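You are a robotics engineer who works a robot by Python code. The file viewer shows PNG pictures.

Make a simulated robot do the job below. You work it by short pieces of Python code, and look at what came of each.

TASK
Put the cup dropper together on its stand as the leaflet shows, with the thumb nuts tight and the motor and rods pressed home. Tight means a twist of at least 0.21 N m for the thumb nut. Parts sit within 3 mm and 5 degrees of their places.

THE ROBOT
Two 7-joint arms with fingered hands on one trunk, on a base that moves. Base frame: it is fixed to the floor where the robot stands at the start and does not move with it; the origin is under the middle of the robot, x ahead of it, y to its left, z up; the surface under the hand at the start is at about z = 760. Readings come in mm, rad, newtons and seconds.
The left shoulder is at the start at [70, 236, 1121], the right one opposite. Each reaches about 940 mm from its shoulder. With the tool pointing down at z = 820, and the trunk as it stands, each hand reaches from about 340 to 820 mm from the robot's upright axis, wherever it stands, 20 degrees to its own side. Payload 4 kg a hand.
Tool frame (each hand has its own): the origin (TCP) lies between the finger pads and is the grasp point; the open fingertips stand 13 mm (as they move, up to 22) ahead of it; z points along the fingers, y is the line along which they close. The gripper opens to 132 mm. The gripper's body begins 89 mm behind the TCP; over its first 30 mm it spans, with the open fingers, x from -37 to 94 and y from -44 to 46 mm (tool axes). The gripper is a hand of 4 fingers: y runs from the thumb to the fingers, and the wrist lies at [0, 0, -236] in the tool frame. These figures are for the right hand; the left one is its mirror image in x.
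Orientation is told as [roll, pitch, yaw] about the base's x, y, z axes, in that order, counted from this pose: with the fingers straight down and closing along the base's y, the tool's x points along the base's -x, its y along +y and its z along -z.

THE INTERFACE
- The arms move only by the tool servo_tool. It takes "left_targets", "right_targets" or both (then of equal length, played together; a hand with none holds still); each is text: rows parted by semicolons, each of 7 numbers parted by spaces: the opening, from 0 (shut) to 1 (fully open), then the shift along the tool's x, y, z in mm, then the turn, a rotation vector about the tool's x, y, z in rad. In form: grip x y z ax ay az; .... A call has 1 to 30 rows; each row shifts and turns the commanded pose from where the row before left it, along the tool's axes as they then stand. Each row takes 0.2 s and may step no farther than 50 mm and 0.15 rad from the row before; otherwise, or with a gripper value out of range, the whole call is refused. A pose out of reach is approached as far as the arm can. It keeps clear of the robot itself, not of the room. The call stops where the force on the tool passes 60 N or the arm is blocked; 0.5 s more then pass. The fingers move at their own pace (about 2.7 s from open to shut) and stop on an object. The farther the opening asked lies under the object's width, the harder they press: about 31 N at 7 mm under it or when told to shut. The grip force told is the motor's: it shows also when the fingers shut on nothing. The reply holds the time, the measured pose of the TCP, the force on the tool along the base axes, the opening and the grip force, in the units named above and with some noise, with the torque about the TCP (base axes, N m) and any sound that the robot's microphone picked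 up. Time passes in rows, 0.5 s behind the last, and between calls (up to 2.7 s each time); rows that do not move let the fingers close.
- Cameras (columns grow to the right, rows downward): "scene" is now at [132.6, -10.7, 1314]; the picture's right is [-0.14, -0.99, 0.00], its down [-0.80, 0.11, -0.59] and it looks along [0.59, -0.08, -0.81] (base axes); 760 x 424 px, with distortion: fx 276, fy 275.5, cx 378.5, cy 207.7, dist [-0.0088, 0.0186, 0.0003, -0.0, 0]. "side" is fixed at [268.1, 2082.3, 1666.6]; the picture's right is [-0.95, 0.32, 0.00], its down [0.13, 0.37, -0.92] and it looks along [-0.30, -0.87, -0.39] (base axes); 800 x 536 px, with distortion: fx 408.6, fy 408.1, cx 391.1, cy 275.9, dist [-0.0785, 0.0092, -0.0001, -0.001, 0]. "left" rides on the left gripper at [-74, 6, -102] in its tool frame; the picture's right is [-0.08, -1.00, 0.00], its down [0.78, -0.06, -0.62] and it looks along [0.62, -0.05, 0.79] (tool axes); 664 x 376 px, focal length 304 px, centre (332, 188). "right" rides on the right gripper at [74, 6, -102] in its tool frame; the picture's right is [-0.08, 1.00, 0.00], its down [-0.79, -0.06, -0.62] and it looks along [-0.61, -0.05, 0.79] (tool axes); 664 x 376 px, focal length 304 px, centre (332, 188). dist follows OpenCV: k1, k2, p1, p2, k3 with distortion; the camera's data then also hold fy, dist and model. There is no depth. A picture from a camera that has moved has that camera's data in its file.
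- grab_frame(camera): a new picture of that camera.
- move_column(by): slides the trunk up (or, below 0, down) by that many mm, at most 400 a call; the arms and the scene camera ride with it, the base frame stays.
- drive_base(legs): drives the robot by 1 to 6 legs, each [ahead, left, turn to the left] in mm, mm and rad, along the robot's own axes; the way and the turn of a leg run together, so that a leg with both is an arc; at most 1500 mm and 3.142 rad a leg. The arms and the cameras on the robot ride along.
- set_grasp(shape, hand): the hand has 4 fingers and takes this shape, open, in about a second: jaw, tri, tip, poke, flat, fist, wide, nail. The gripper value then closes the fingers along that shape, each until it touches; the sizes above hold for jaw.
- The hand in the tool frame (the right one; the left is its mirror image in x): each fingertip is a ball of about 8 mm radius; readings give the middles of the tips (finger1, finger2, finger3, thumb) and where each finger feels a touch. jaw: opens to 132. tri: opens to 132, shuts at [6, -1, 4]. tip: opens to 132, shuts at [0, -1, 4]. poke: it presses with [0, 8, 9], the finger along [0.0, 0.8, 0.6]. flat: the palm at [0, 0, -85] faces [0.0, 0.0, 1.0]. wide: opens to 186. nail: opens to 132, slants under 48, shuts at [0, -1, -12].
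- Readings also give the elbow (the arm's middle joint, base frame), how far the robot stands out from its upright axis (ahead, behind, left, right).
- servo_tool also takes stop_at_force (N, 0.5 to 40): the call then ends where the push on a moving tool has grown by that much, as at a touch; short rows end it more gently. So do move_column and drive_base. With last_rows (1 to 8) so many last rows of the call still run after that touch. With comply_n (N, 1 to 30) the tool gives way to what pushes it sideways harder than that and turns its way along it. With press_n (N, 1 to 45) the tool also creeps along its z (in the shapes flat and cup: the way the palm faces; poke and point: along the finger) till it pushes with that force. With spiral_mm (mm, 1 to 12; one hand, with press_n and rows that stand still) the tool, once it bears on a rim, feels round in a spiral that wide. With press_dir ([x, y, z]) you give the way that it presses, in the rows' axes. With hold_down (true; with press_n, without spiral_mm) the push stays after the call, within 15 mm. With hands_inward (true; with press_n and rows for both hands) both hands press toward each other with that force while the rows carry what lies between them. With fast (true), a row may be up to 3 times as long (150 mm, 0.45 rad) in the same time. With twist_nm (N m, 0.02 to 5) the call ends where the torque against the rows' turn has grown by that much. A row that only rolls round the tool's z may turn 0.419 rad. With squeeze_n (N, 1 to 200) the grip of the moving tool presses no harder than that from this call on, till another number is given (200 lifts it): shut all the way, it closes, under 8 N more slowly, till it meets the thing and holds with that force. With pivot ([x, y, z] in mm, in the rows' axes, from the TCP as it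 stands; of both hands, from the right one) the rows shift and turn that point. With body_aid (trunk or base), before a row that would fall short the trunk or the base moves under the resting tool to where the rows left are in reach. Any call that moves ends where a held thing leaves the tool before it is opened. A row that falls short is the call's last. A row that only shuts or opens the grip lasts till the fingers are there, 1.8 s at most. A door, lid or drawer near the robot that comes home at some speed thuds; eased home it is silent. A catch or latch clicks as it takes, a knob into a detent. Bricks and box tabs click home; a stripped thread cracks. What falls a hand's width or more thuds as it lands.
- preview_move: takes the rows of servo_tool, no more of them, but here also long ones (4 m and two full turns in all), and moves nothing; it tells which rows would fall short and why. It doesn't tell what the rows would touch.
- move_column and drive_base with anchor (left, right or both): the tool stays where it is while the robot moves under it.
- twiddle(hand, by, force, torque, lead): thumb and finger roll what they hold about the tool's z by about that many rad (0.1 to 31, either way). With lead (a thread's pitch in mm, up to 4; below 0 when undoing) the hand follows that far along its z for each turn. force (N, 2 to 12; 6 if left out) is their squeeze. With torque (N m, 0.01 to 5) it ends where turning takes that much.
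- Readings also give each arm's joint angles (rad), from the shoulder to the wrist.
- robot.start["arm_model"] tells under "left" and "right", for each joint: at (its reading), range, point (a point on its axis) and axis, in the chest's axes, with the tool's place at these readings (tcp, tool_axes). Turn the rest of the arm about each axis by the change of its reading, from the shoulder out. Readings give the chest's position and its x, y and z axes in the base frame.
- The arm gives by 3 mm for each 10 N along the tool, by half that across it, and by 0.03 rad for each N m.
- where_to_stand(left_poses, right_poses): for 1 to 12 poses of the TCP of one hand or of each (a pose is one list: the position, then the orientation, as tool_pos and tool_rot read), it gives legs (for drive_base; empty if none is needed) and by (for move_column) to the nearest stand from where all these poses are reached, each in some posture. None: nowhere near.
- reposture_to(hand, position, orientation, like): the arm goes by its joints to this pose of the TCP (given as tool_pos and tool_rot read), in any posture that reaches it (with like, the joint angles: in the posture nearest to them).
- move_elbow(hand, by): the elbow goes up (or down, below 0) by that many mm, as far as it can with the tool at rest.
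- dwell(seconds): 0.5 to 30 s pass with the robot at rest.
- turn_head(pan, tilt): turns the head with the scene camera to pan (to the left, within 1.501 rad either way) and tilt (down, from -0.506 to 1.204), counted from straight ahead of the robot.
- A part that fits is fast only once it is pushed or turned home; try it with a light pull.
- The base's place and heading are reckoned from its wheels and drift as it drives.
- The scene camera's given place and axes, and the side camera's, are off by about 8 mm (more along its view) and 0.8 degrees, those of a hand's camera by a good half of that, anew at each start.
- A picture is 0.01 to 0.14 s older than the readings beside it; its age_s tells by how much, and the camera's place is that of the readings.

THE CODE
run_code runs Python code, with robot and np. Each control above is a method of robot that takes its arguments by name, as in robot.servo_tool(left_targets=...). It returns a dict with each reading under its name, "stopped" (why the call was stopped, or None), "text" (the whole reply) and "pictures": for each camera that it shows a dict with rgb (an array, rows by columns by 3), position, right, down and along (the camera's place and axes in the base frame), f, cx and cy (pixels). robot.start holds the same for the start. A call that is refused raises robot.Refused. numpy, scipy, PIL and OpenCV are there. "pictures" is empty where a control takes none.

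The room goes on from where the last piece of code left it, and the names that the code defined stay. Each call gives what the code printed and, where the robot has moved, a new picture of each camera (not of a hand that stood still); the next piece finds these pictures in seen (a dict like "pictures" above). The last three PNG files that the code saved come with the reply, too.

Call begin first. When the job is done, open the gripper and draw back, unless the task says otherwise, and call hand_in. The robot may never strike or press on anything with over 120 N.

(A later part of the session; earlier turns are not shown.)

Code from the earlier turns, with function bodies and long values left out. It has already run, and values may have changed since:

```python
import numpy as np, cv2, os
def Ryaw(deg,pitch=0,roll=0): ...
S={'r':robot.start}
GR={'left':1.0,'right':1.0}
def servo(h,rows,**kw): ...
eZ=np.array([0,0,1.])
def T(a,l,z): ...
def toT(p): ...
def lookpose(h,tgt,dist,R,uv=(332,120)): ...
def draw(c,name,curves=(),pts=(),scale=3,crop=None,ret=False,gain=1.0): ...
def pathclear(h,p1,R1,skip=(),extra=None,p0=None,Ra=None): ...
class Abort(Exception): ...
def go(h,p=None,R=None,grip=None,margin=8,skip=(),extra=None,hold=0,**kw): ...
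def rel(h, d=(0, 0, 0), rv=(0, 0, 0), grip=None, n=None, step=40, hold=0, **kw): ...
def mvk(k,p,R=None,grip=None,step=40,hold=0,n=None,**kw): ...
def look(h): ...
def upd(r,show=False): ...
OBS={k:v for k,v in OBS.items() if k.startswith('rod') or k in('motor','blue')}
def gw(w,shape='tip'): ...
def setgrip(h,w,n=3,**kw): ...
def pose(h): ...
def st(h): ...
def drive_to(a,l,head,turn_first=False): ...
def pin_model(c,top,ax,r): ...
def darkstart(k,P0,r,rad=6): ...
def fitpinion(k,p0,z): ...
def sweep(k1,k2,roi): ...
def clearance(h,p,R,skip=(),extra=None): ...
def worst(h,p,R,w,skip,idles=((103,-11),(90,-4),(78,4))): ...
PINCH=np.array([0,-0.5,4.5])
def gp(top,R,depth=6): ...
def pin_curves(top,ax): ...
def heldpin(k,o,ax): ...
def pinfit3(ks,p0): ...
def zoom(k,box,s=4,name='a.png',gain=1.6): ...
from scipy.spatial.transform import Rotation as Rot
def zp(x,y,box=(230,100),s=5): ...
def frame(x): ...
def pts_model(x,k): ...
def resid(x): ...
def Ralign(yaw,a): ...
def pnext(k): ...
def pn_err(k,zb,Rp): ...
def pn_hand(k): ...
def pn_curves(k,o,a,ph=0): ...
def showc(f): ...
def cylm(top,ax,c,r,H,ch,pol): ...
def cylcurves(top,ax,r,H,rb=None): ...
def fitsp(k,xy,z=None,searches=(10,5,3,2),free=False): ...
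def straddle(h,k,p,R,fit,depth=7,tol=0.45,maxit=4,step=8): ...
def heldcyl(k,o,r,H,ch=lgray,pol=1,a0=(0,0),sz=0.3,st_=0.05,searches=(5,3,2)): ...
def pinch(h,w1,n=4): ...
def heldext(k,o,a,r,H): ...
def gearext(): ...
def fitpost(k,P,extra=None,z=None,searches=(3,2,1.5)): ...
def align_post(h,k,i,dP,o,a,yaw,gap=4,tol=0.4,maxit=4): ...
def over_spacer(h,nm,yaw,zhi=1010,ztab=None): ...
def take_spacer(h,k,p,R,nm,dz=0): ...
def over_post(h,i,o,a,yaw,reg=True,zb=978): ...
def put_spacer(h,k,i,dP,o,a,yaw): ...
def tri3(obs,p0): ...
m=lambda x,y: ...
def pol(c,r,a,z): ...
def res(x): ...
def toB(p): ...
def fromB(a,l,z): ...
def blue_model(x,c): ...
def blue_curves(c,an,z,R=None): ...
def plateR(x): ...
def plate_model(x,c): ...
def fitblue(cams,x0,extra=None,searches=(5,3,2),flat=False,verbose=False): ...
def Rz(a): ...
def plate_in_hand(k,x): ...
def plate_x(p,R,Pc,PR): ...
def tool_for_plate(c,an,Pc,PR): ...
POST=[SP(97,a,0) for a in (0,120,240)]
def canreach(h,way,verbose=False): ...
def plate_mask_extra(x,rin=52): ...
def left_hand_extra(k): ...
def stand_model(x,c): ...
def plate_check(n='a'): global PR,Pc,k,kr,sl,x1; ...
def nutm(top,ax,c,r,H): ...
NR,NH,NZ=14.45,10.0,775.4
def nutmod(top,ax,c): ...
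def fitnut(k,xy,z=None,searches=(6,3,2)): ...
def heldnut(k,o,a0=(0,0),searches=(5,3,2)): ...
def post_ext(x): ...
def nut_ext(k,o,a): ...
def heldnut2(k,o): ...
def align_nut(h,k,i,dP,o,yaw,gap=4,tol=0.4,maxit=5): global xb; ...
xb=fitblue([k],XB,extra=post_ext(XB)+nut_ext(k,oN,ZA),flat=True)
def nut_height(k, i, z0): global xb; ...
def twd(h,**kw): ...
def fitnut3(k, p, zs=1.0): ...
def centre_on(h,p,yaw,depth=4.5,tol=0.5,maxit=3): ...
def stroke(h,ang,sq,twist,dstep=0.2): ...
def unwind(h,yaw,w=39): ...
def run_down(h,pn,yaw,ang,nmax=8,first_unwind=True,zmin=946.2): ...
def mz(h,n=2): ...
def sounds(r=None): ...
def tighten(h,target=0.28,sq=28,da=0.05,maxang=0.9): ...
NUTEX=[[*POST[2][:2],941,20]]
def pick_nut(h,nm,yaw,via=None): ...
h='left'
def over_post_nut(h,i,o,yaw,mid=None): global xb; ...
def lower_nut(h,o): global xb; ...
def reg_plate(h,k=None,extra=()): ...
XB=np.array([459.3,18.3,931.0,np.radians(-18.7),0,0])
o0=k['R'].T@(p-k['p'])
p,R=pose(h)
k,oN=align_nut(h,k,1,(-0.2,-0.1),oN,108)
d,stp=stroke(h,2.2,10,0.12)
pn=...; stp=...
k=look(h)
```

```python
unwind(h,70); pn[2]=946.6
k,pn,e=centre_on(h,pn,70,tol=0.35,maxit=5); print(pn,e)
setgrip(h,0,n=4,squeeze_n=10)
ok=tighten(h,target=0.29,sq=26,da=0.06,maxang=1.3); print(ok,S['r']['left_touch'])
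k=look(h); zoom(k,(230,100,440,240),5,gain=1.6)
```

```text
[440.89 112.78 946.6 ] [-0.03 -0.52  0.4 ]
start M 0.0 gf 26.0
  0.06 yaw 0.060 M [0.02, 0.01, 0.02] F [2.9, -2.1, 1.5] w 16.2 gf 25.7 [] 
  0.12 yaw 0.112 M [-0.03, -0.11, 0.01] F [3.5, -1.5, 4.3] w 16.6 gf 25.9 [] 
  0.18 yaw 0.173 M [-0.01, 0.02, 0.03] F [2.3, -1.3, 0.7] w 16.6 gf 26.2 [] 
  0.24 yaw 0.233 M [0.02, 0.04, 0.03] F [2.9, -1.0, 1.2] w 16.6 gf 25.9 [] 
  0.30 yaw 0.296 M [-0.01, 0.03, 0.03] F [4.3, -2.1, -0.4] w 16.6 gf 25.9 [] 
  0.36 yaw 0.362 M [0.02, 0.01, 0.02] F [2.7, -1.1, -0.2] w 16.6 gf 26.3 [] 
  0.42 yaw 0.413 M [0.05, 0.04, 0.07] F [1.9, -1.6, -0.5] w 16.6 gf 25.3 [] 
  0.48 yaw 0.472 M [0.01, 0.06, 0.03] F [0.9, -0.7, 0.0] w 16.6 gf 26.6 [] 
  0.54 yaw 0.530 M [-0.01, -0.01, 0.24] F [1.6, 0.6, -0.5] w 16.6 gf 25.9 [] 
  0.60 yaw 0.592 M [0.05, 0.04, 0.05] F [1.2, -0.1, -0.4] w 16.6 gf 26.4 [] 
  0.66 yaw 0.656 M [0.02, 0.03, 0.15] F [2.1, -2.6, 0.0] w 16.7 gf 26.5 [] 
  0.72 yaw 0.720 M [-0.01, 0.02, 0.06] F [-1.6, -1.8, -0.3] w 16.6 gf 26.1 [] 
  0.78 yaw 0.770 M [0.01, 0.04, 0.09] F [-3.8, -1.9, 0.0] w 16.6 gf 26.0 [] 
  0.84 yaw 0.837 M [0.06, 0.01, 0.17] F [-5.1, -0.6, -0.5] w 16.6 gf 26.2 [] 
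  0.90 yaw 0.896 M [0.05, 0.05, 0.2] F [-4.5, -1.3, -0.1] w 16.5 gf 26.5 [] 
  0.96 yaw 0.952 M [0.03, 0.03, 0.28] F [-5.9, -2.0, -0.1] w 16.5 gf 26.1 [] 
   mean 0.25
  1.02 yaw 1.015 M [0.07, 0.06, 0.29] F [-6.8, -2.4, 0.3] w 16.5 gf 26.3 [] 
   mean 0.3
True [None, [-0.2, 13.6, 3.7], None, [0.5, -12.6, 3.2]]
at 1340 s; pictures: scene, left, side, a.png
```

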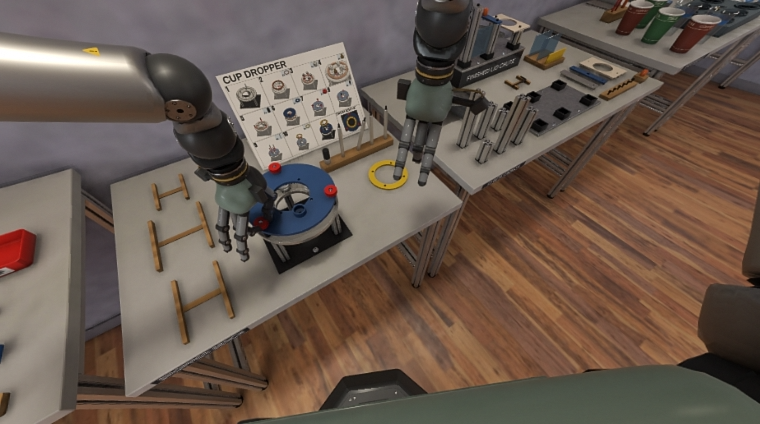

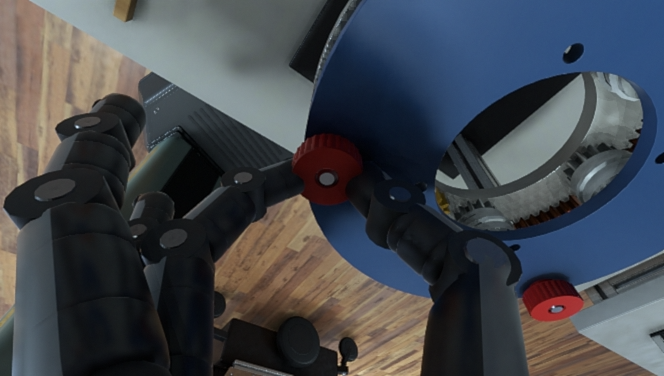

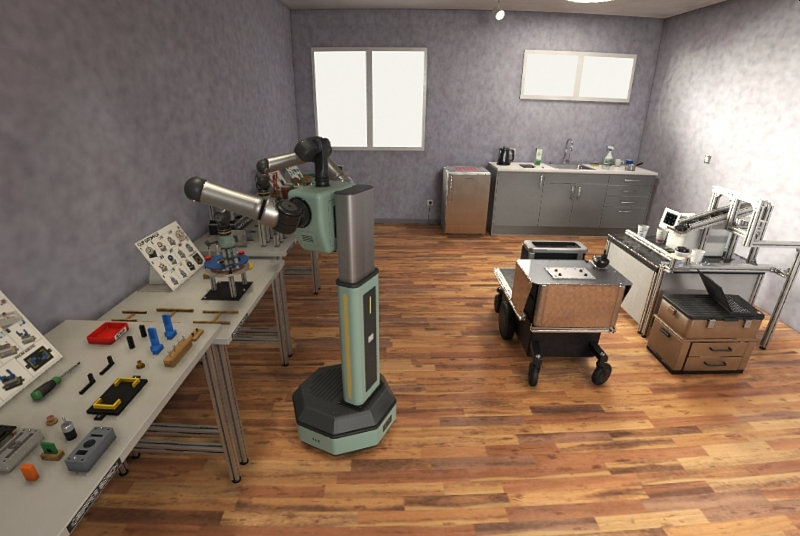

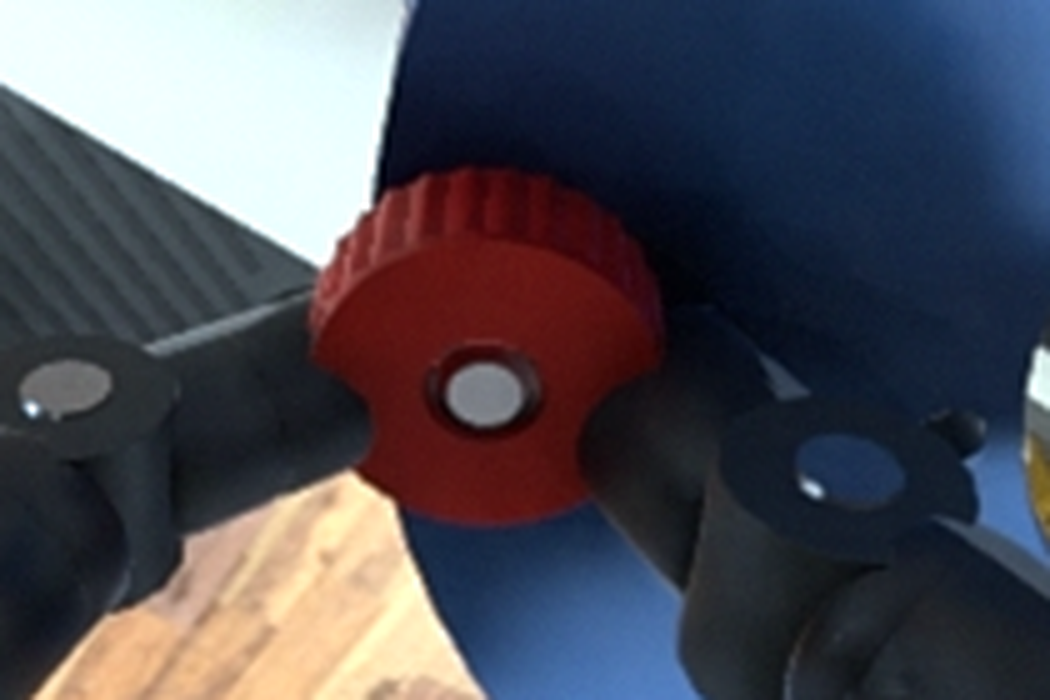

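```python
setgrip(h,41,n=4,squeeze_n=8); st(h)
unwind(h,60); pn[2]=946.8
k,pn,e=centre_on(h,pn,60,tol=0.35,maxit=5); print(pn,e)
k0=k
setgrip(h,0,n=5,squeeze_n=7); st(h)
ok=tighten(h,target=0.28,sq=18,da=0.04,maxang=0.9); print(ok,S['r']['left_touch'])
k=look(h); zoom(k,(230,100,440,240),5,gain=1.6)
```

```text
left t 1343.4 pos [434.6 112.7 946.6] rot [ 0.7  0.6 12.5] F [0.4, 0.8, 0.5] M [-0.03, -0.01, 0.01] w 40.9 gf 0.0
[440.42 112.7  946.8 ] [-0.01  0.49  0.28]
left t 1353.7 pos [439.7 113.2 946.5] rot [ 0.3  0.3 60.4] F [-2.5, 0.9, 0.5] M [0.04, 0.03, 0.0] w 19.5 gf 7.4
start M 0.015 gf 18.3
  0.04 yaw 0.039 M [0.03, 0.01, 0.09] F [-2.1, 0.6, -0.4] w 19.5 gf 18.4 [] 
  0.08 yaw 0.078 M [0.02, 0.06, 0.14] F [-1.9, 1.4, 0.3] w 19.5 gf 18.1 [] 
  0.12 yaw 0.112 M [-0.04, 0.02, 0.23] F [-1.1, 0.6, -0.1] w 19.5 gf 18.1 [] 
  0.16 yaw 0.158 M [0.04, 0.06, 0.08] F [-3.8, -0.6, 0.1] w 19.5 gf 17.9 [] 
  0.20 yaw 0.199 M [-0.01, 0.04, 0.12] F [-4.3, -1.8, 0.8] w 19.6 gf 17.8 [] 
  0.24 yaw 0.237 M [0.01, 0.05, 0.16] F [-5.3, -2.4, 0.5] w 19.6 gf 18.0 [] 
  0.28 yaw 0.277 M [0.03, 0.05, 0.19] F [-5.9, -2.5, 0.0] w 19.6 gf 17.6 [] 
  0.32 yaw 0.319 M [0.03, 0.15, 0.21] F [-8.3, -1.6, -0.3] w 19.5 gf 18.4 [] 
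  0.36 yaw 0.356 M [-0.02, 0.03, 0.24] F [-7.6, -3.7, -0.3] w 19.5 gf 18.0 [] 
  0.40 yaw 0.397 M [0.01, 0.03, 0.26] F [-8.2, -1.5, -0.5] w 19.5 gf 17.8 [] 
   mean 0.25
  0.44 yaw 0.433 M [-0.02, 0.08, 0.33] F [-9.6, -3.9, -0.6] w 19.4 gf 18.3 [] 
   mean 0.343
True [None, [-1.2, 14.1, 4.1], None, [0.7, -14.6, 1.4]]
at 1362 s; pictures: scene, left, side, a.png
```

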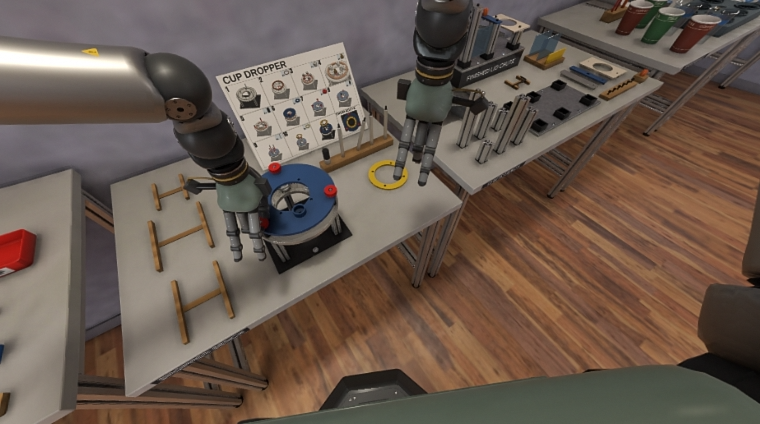

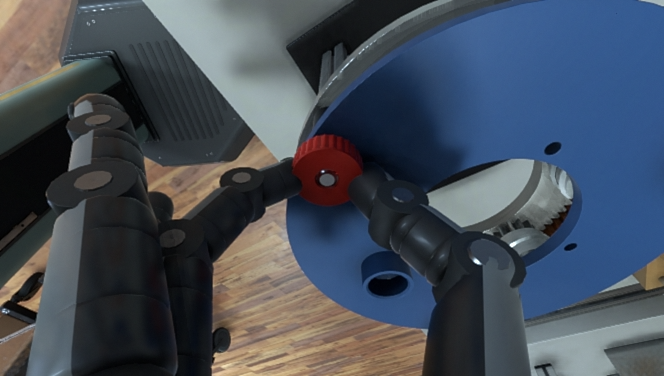

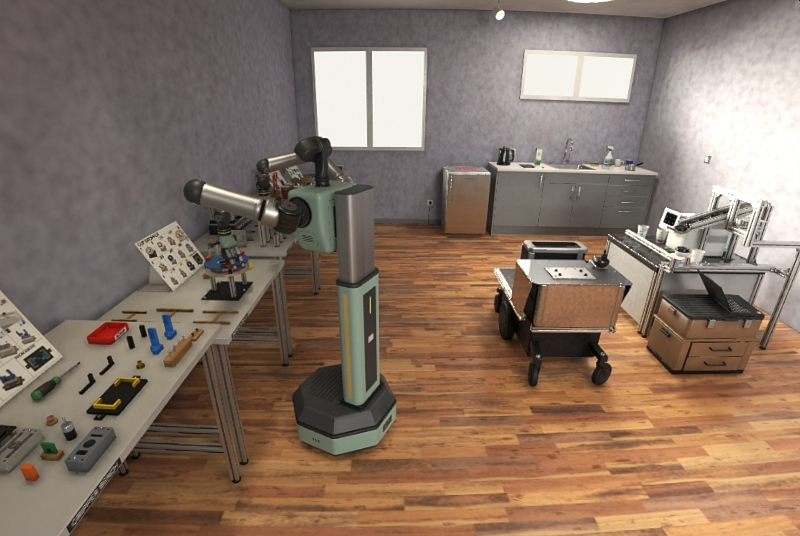

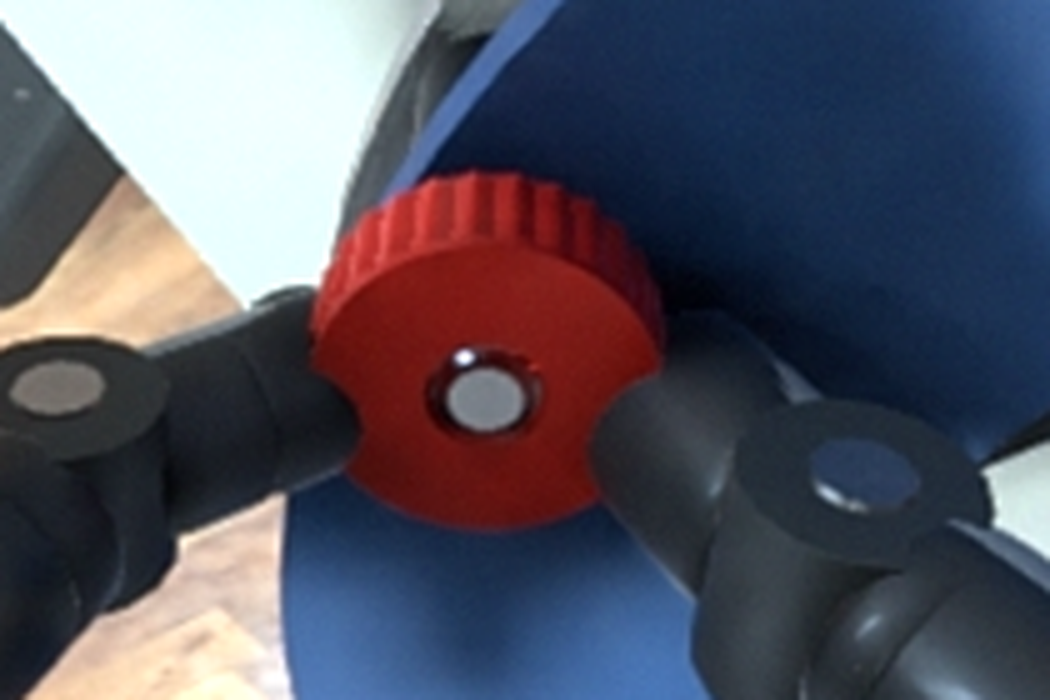

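```python
print(S['r']['text'][-420:])
setgrip(h,42,n=4,squeeze_n=8); st(h)
rel(h,d=(0,0,45),n=5,stop_at_force=5); st(h)
OBS['nut1']=(POST[1][:2].copy(),15,949); NUTEX.append([*POST[1][:2],941,20])
p,R=pose(h); go(h,np.array([p[0],p[1],1030.]),R,grip=gw(90))
go(h,np.array([445,125,1030.]),Ryaw(100),hold=1)
k=look(h); zoom(k,(180,40,520,320),3,gain=1.3)
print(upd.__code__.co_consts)
```

```text
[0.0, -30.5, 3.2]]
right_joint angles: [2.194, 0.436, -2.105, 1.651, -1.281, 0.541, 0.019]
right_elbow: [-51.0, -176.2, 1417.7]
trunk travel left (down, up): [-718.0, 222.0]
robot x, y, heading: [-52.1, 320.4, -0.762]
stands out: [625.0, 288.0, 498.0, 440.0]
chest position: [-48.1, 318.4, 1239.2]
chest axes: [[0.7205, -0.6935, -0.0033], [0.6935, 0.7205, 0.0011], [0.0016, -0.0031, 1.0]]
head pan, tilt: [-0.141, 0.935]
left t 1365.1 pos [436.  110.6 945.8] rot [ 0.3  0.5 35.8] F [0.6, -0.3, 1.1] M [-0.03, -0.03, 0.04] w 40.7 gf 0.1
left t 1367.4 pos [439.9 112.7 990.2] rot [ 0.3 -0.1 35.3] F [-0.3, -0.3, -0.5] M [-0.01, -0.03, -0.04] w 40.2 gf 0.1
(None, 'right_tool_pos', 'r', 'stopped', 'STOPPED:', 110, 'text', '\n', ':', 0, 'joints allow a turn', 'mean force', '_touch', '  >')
at 1371 s; pictures: scene, left, side, a.png
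```

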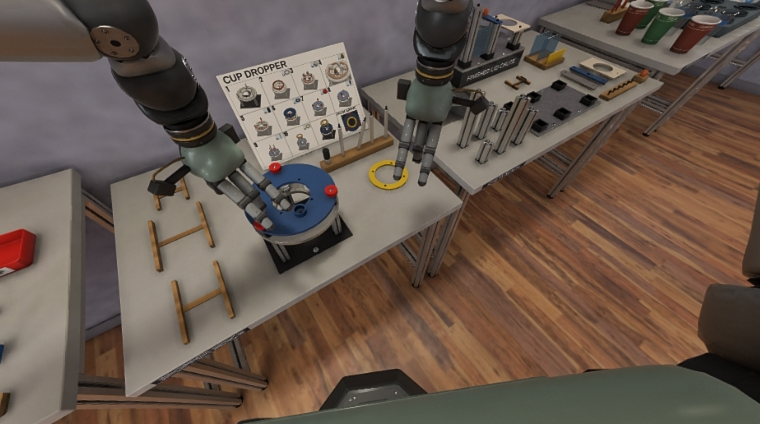

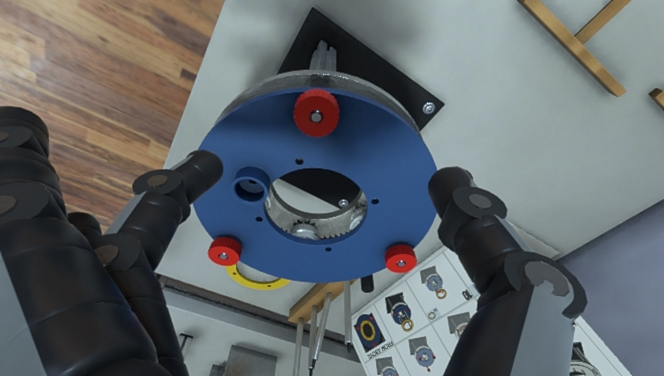

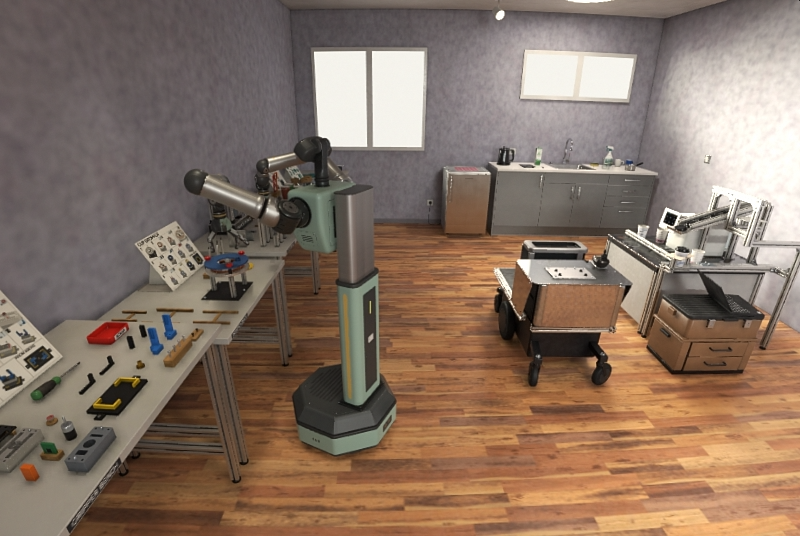

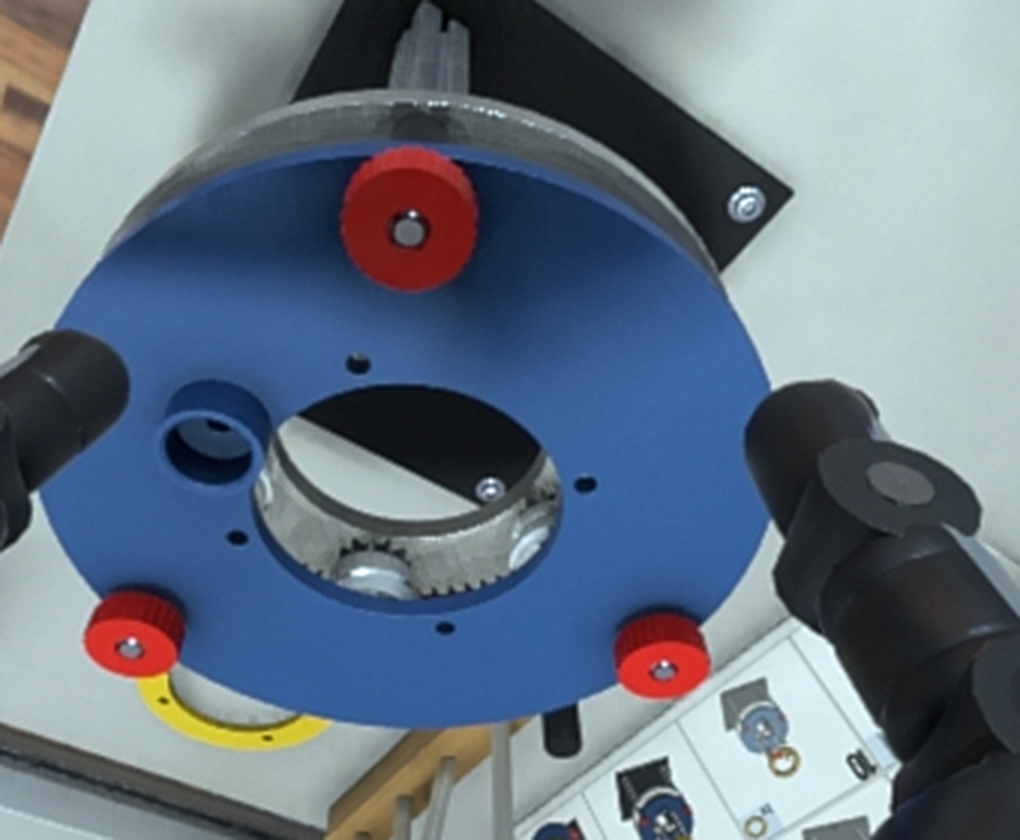

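```python
go('left',np.array([520,300,1060.]),Ryaw(130),grip=gw(44)); st('left')
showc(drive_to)
drive_to(-5,0,0); print(S['r']['stopped'], S['r']['robot x, y, heading']); st('left'); st('right')
```

```text
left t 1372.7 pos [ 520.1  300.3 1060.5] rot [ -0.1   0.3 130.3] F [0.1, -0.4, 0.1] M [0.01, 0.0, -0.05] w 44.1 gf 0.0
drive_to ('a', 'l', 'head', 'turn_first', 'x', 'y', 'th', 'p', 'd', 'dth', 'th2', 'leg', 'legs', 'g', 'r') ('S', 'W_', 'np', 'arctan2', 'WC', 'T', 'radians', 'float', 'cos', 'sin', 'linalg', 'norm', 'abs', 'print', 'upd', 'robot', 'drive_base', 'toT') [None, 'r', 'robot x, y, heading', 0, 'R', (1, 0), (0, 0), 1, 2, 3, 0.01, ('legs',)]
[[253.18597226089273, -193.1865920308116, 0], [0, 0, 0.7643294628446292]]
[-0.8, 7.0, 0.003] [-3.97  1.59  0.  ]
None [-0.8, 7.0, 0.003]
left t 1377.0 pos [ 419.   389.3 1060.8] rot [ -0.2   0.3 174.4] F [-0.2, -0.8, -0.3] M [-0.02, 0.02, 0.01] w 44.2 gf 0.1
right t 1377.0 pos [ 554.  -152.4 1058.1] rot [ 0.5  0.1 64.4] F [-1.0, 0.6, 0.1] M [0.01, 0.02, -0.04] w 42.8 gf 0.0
at 1377 s; pictures: scene, right, left, side
```

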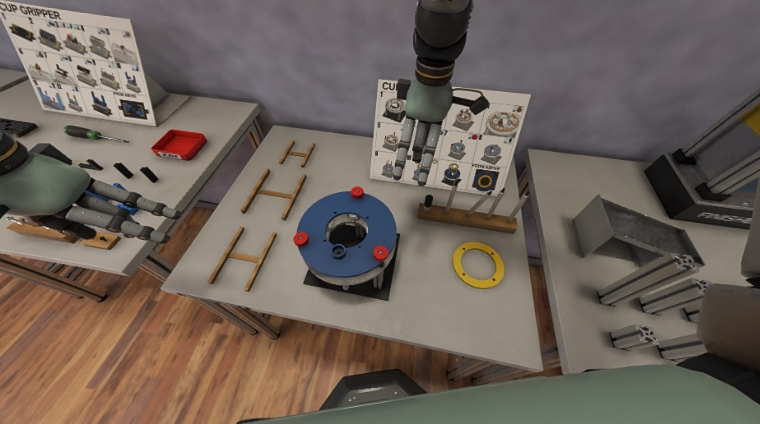

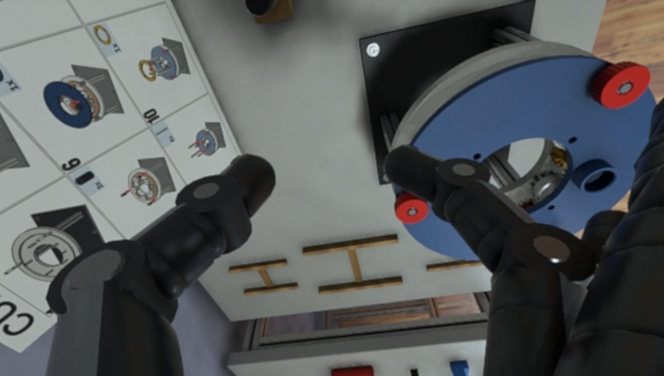

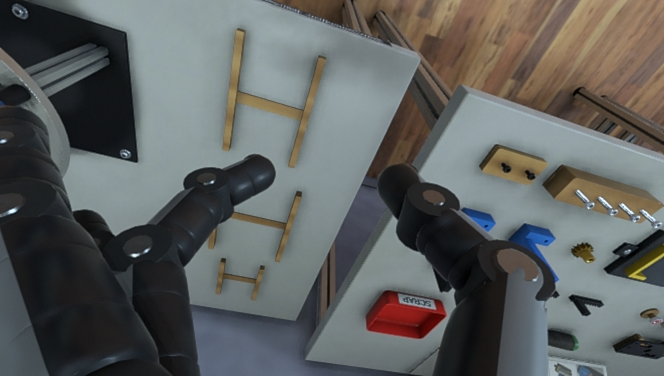

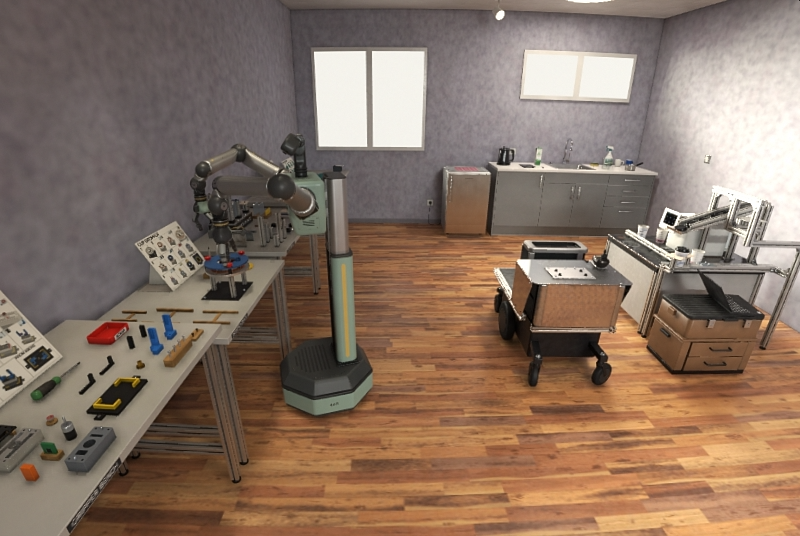

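```python
h='right'
go(h,np.array([420,-10,1040.]),Ryaw(30),grip=1.0,hold=1)
xb=reg_plate(h)
# leaflet close-up
tg=T(790,-60,865); 
go(h,np.array([560,-190,1060.]),Ryaw(-20))
R=Ryaw(-19.5)@Rot.from_rotvec([0,np.radians(-22),0]).as_matrix()
p=lookpose(h,tg,300,R,uv=(332,150)); print(p,toT(p),pathclear(h,p,R))
```

```text
n/med [(176, 0.25)]
plate [459.5  19.  930.4] -18.29 drift [-0.2 -0.7]
[ 602.17 -270.97  980.87] [658.08 -54.42 980.87] (48.8, 'rod1b')
at 1382 s; pictures: scene, right, side, b.png
```

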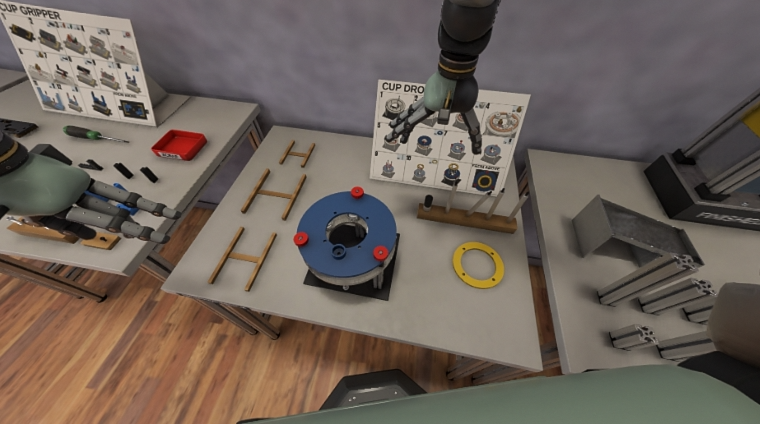

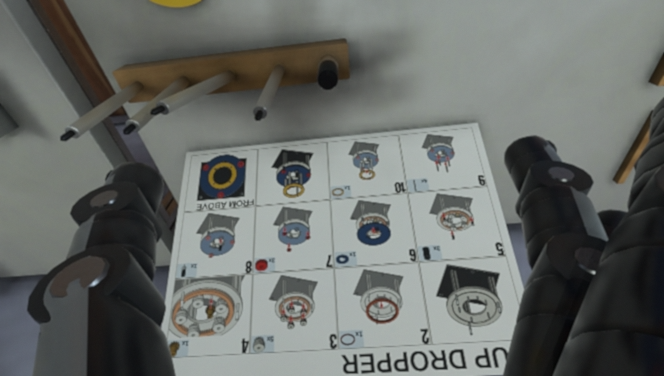

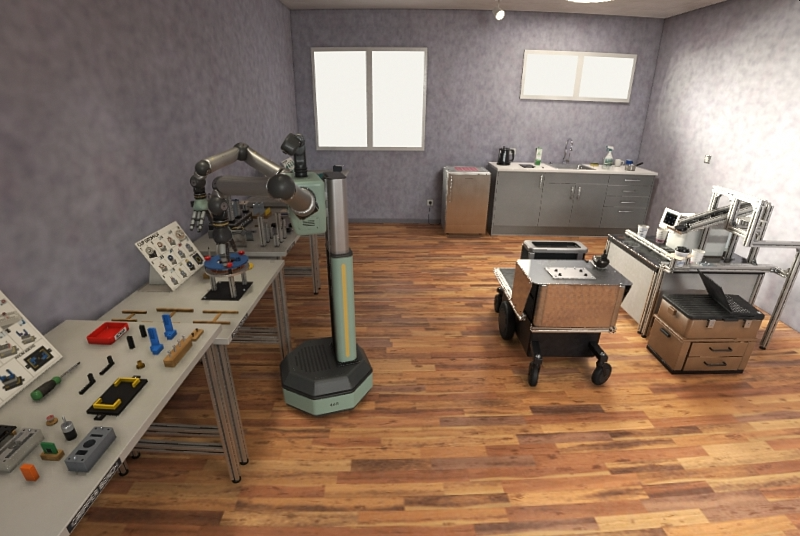

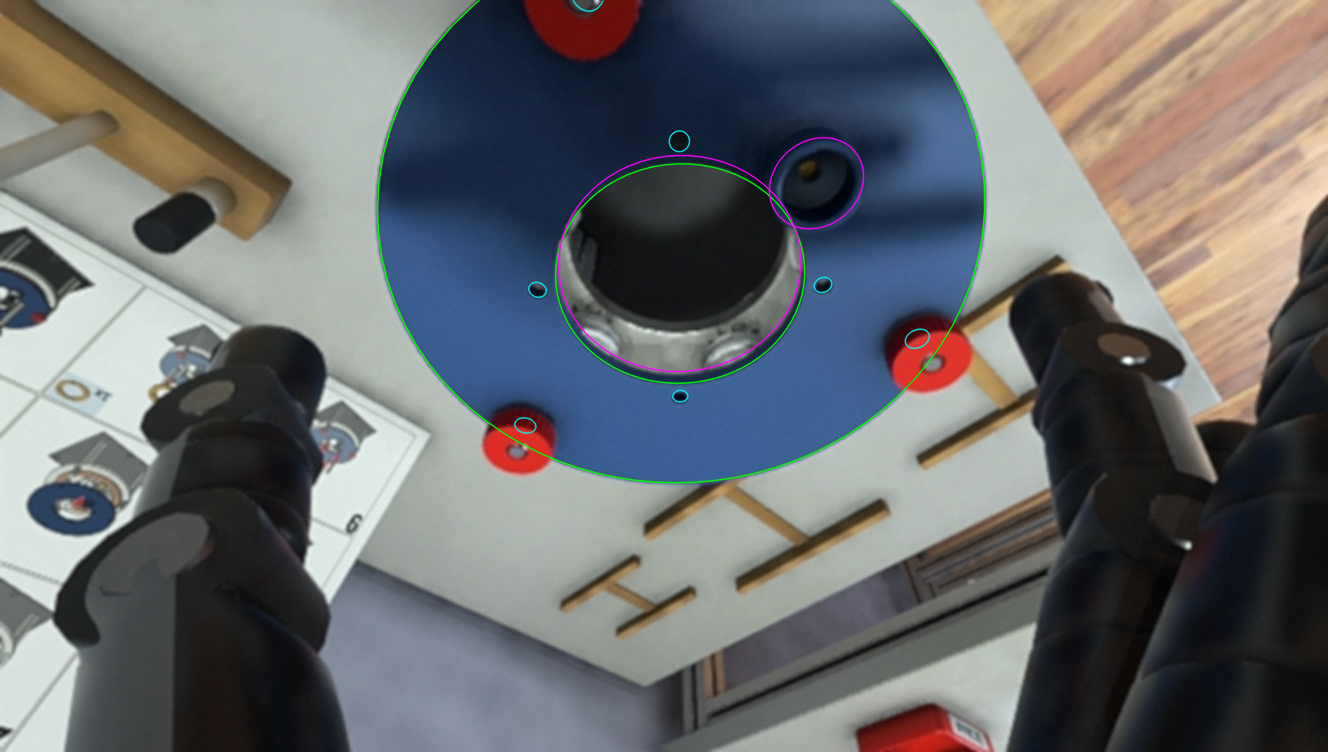

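```python
def recheck(h,i,yaw,target=0.315,sq=20):
    P=pol(XB[:2],97,XB[3]+np.radians(120*i),946.8)
    go(h,np.array([P[0],P[1],1010.]),Ryaw(yaw),grip=gw(42))
    go(h,np.array([P[0],P[1],975.]),Ryaw(yaw),hold=1,skip=('nut%d'%i,'post%d'%i))
    k,pn,e=centre_on(h,P,yaw,tol=0.35,maxit=5); print(pn,e)
    setgrip(h,0,n=5,squeeze_n=7); st(h)
    ok=tighten(h,target=target,sq=sq,da=0.04,maxang=0.8); print(ok,S['r'][h+'_touch'])
    k=look(h); zoom(k,(230,100,440,240),4,gain=1.6)
    setgrip(h,42,n=4,squeeze_n=8); rel(h,d=(0,0,50),n=5,stop_at_force=5); st(h)
go(h,np.array([420,-80,1040.]),Ryaw(90),grip=gw(42))
recheck(h,2,170)
```

```text
[385.34 -46.53 946.8 ] [ 0.18  0.01 -0.33]
right t 1395.4 pos [385.6 -46.7 946.4] rot [  0.3  -0.1 170.2] F [0.4, -1.0, 1.5] M [-0.14, 0.04, 0.05] w 17.9 gf 7.1
start M 0.02 gf 20.0
  0.04 yaw 0.035 M [0.08, -0.01, 0.03] F [-0.4, 0.0, 6.9] w 17.2 gf 20.1 [] 
  0.08 yaw 0.073 M [0.12, -0.07, 0.04] F [-0.5, -0.2, 7.9] w 17.5 gf 19.8 [] 
  0.12 yaw 0.115 M [-0.08, 0.04, 0.02] F [0.8, -1.2, 0.5] w 16.7 gf 19.6 [] 
  0.16 yaw 0.153 M [0.06, 0.0, 0.09] F [-0.4, -0.8, 6.0] w 16.6 gf 20.1 [] 
  0.20 yaw 0.196 M [-0.18, 0.07, 0.02] F [0.0, -0.3, 0.6] w 16.5 gf 19.8 [] 
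  0.24 yaw 0.238 M [0.21, -0.2, 0.09] F [0.1, -1.3, 10.9] w 16.4 gf 19.8 [] 
  0.28 yaw 0.273 M [-0.02, 0.0, 0.02] F [-0.4, -0.9, 7.3] w 16.5 gf 19.7 [] 
  0.32 yaw 0.317 M [0.37, -0.29, 0.08] F [0.2, 0.5, 16.7] w 16.5 gf 20.2 [] 
  0.36 yaw 0.361 M [0.2, -0.11, 0.08] F [-0.5, 0.6, 5.8] w 16.4 gf 19.9 [] 
  0.40 yaw 0.394 M [0.0, -0.02, 0.02] F [0.9, -0.6, 0.9] w 16.5 gf 19.9 [] 
  0.44 yaw 0.435 M [-0.02, 0.05, 0.02] F [-0.4, 0.6, -0.4] w 16.5 gf 20.0 [] 
  0.48 yaw 0.469 M [-0.11, 0.1, 0.02] F [-0.5, -0.7, 0.4] w 16.5 gf 20.1 [] 
  0.52 yaw 0.513 M [-0.16, 0.07, 0.01] F [-1.4, -1.9, 1.3] w 16.5 gf 19.9 [] 
  0.56 yaw 0.556 M [0.15, -0.14, 0.09] F [0.1, -1.5, 5.9] w 16.5 gf 20.0 [] 
  0.60 yaw 0.597 M [-0.04, 0.01, -0.01] F [-0.5, -1.1, -0.2] w 16.4 gf 19.6 [] 
  0.64 yaw 0.642 M [-0.1, 0.08, 0.05] F [-1.6, -1.8, -0.1] w 16.4 gf 20.4 [] 
  0.68 yaw 0.674 M [0.09, -0.09, 0.1] F [-0.2, -0.1, 6.4] w 16.4 gf 20.2 [] 
  0.72 yaw 0.719 M [0.12, -0.15, 0.05] F [1.2, 0.1, 4.6] w 16.4 gf 20.4 [] 
  0.76 yaw 0.751 M [-0.1, 0.05, 0.06] F [-2.2, -0.8, -0.7] w 16.4 gf 20.3 [] 
  0.80 yaw 0.795 M [0.15, -0.11, 0.19] F [-0.6, -1.4, 7.0] w 16.4 gf 19.5 [] 
Traceback (most recent call last):
  File "code173", line 11, in <module>
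    recheck(h,2,170)
    ~~~~~~~^^^^^^^^^
  File "code173", line 7, in recheck
    ok=tighten(h,target=target,sq=sq,da=0.04,maxang=0.8); print(ok,S['r'][h+'_touch'])
                                                                   ~~~~~~^^^^^^^^^^^^
KeyError: 'right_touch'
at 1409 s; pictures: scene, right, side
```

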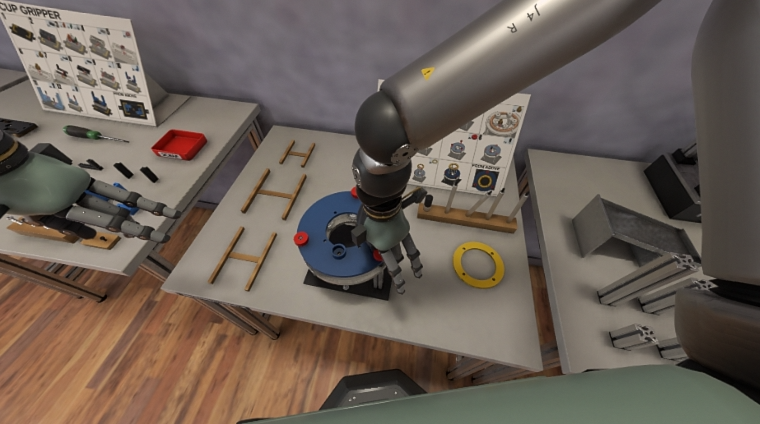

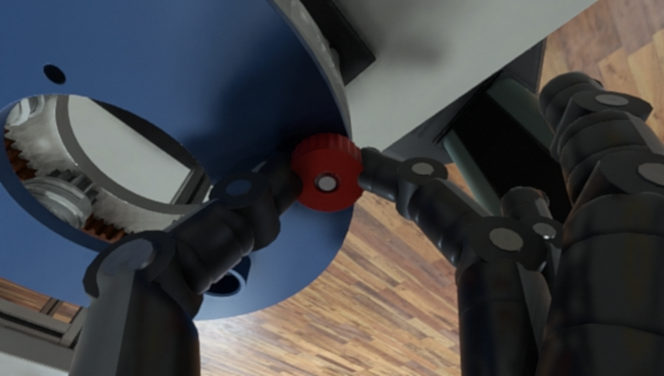

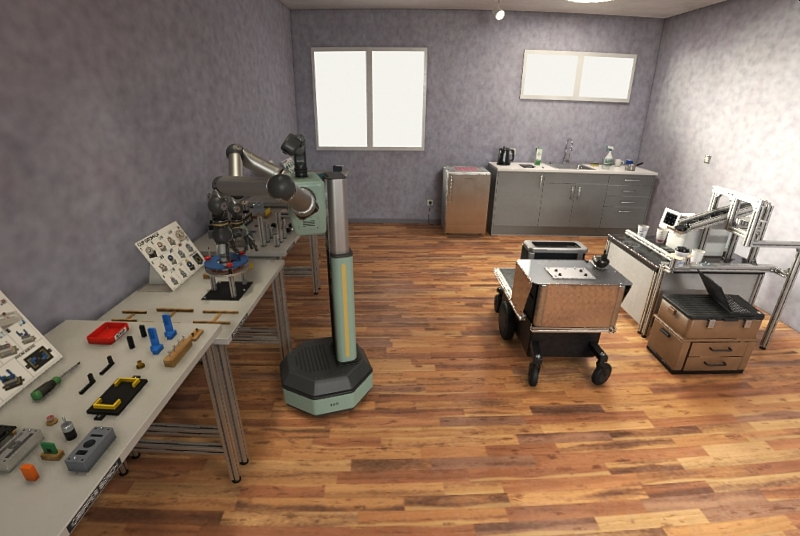

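```python
print(S['r']['text'][-200:])
setgrip(h,40,n=4,squeeze_n=8); st(h)
unwind(h,170)
P=pol(XB[:2],97,XB[3]+np.radians(240),946.8)
k,pn,e=centre_on(h,P,170,tol=0.35,maxit=5); print(pn,e)
zoom(k,(230,100,440,240),4,'a.png',gain=1.6)
for w in (32,28,24.5):
    setgrip(h,w,n=3,squeeze_n=25); st(h); print('   ',S['r'].get('right_touch'),S['r']['right_fingertips'])
k=look(h); zoom(k,(230,100,440,240),4,'b.png',gain=1.6)
```

```text
0.003]
stands out: [477.0, 288.0, 621.0, 366.0]
chest position: [3.0, 9.6, 1237.6]
chest axes: [[1.0, 0.0033, -0.0028], [-0.0033, 1.0, -0.0013], [0.0028, 0.0014, 1.0]]
head pan, tilt: [-0.141, 0.935]
right t 1411.2 pos [385.5 -47.3 945. ] rot [ -0.2   0.1 124.5] F [-0.4, -0.2, 1.5] M [0.05, -0.07, -0.01] w 39.9 gf 0.0
[385.26 -46.5  946.8 ] [0.34 0.41 0.21]
right t 1417.3 pos [385.7 -47.  946.3] rot [ -0.1   0.1 170. ] F [-0.2, -0.1, -0.4] M [-0.01, -0.05, 0.01] w 32.0 gf 0.0
    None [[23.1, 101.4, -11.2], [0.2, 23.7, 5.3], [-22.1, 101.4, -11.0], [0.0, -26.0, 4.2]]
right t 1418.3 pos [385.7 -47.  946.3] rot [ -0.1   0.1 170. ] F [0.0, -0.3, 0.1] M [0.01, 0.0, 0.0] w 28.6 gf 0.0
    None [[23.1, 101.4, -11.2], [-0.3, 21.4, 5.6], [-22.6, 100.7, -9.9], [0.1, -23.5, 4.1]]
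right t 1419.6 pos [385.7 -47.1 946.3] rot [ -0.1   0.1 170. ] F [0.1, 0.3, -0.2] M [0.0, -0.03, -0.01] w 25.5 gf 2.5
    [None, [0.3, 15.6, 5.3], None, [-1.1, -13.9, 2.6]] [[23.7, 90.1, -1.9], [0.3, 21.0, 5.5], [-23.2, 84.3, 0.3], [0.4, -21.6, 3.0]]
at 1420 s; pictures: scene, right, side, a.png, b.png
```

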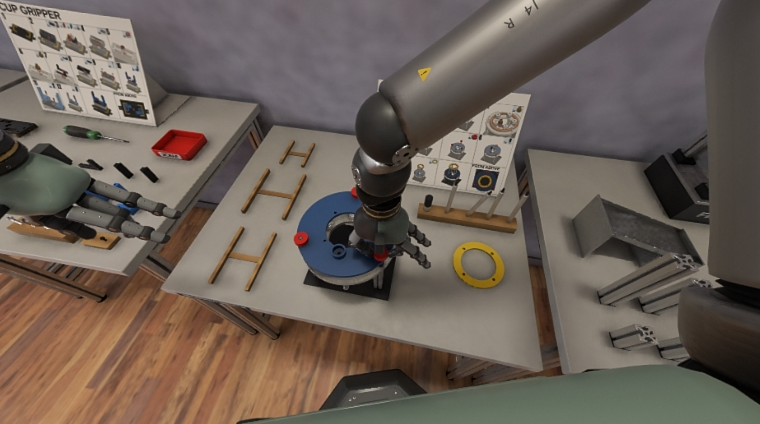

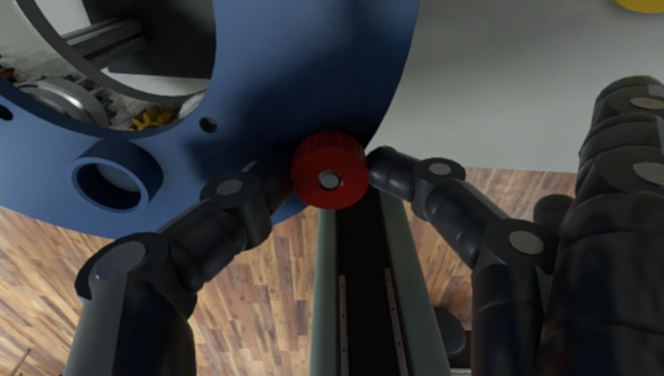

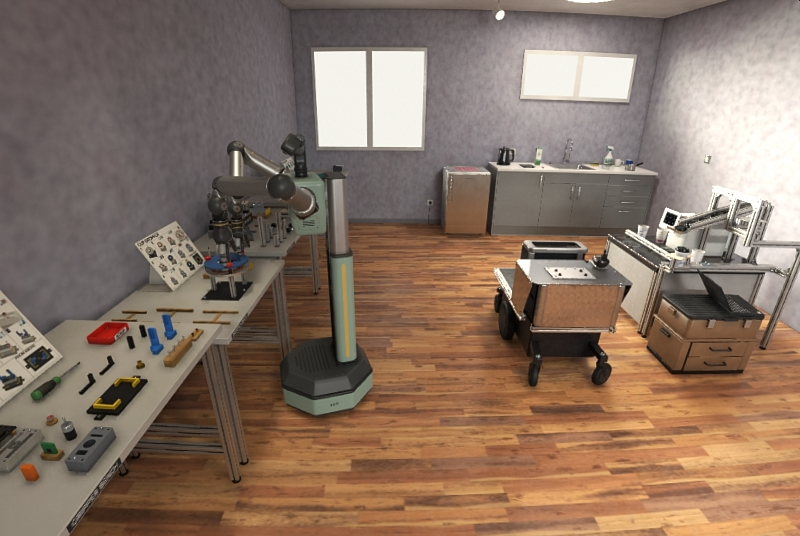

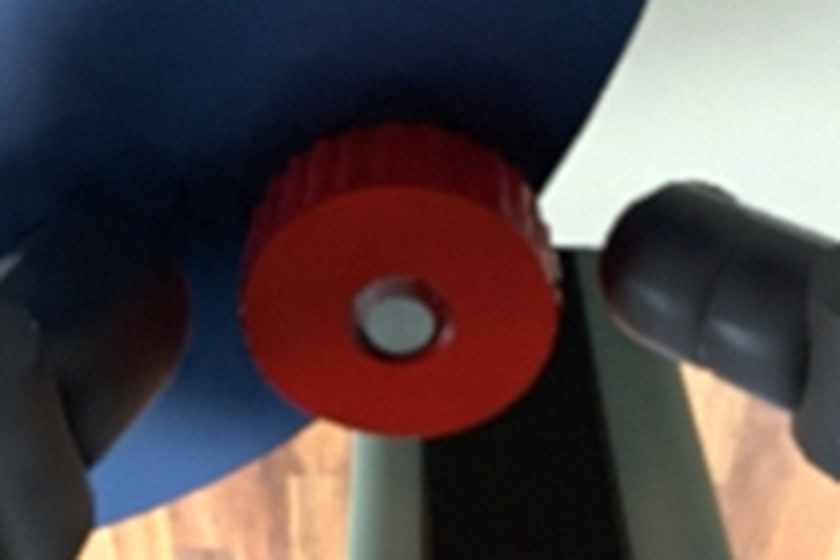

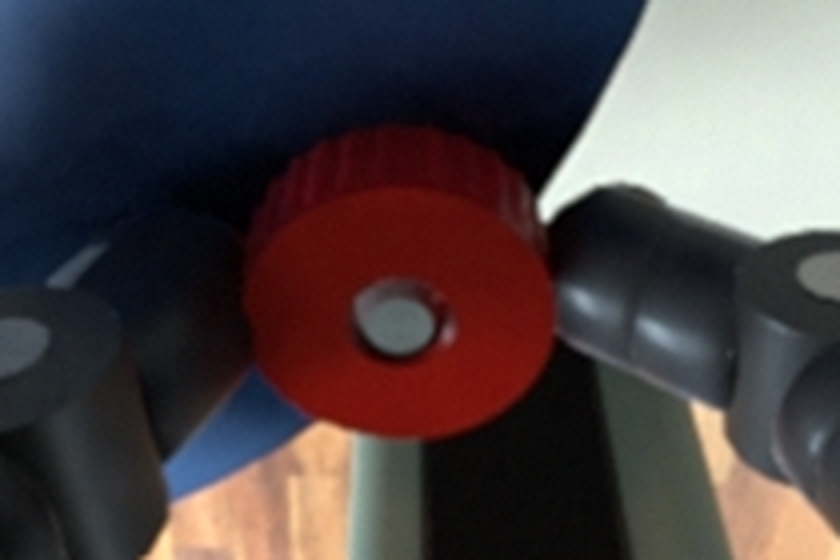

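```python
for w in (21.3,18):
    setgrip(h,w,n=3,squeeze_n=22); st(h); print('   ',S['r'].get('right_touch'))
def tighten2(h,target,da=0.04,maxang=0.7):
    tot=0; g=GR[h]
    while tot<maxang:
        servo(h,[[g,0,0,0,0,0,da]]); tot+=da; r=S['r']; M=r[h+'_moment'][2]
        print('  %.2f'%tot,'M',r[h+'_moment'],'F',r[h+'_wrist_force'],'w',r[h+'_gripper_width'],'gf',r[h+'_finger_force'],r['stopped'] or '')
        if r['stopped'] or r[h+'_gripper_width']<19: return False
        if M>=target-0.02:
            M=(M+2*mz(h,2))/3; print('   mean',round(M,3))
            if M>=target-0.01: return True
    return False
if S['r']['right_gripper_width']>21:
    print(tighten2(h,0.31), S['r'].get('right_touch'))
k=look(h); zoom(k,(230,100,440,240),4,'b.png',gain=1.6)
```

```text
right t 1421.7 pos [385.8 -47.2 946.3] rot [  0.1   0.1 169.9] F [0.5, -0.1, 1.3] M [0.01, 0.03, -0.01] w 24.9 gf 16.4
    [None, [-0.8, 14.0, 4.5], None, [-0.7, -13.8, 3.6]]
right t 1422.8 pos [386.  -47.1 946.3] rot [  0.2  -0.1 169.8] F [0.0, 0.1, 0.6] M [-0.05, 0.02, -0.05] w 24.3 gf 22.1
    [None, [0.0, 15.3, 5.1], None, [-1.5, -13.2, 2.4]]
  0.04 M [-0.04, 0.05, -0.05] F [0.8, -1.1, -0.2] w 24.0 gf 21.8 
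  0.08 M [-0.04, -0.01, 0.06] F [0.2, -1.2, -1.0] w 24.1 gf 22.1 
  0.12 M [-0.07, 0.01, 0.09] F [0.8, 0.0, -0.9] w 24.0 gf 22.4 
  0.16 M [-0.01, -0.01, 0.12] F [-0.1, -0.9, 0.0] w 23.9 gf 21.7 
  0.20 M [-0.02, -0.02, 0.16] F [0.3, -0.2, 0.7] w 23.9 gf 21.9 
  0.24 M [-0.01, -0.01, 0.19] F [-1.2, -0.3, -1.5] w 23.5 gf 21.8 
  0.28 M [-0.05, 0.0, 0.25] F [-0.6, 0.2, -1.2] w 23.5 gf 22.1 
  0.32 M [-0.05, 0.03, 0.29] F [0.4, -0.3, -0.7] w 23.5 gf 21.9 
   mean 0.28
  0.36 M [-0.02, 0.03, 0.32] F [0.5, -0.3, -1.1] w 23.5 gf 22.1 
   mean 0.29
  0.40 M [-0.03, 0.02, 0.35] F [0.2, -1.2, -1.1] w 23.4 gf 21.9 
   mean 0.363
True [None, [-0.6, 15.2, 5.3], None, [0.9, -13.8, 3.3]]
at 1430 s; pictures: scene, right, side, b.png
```

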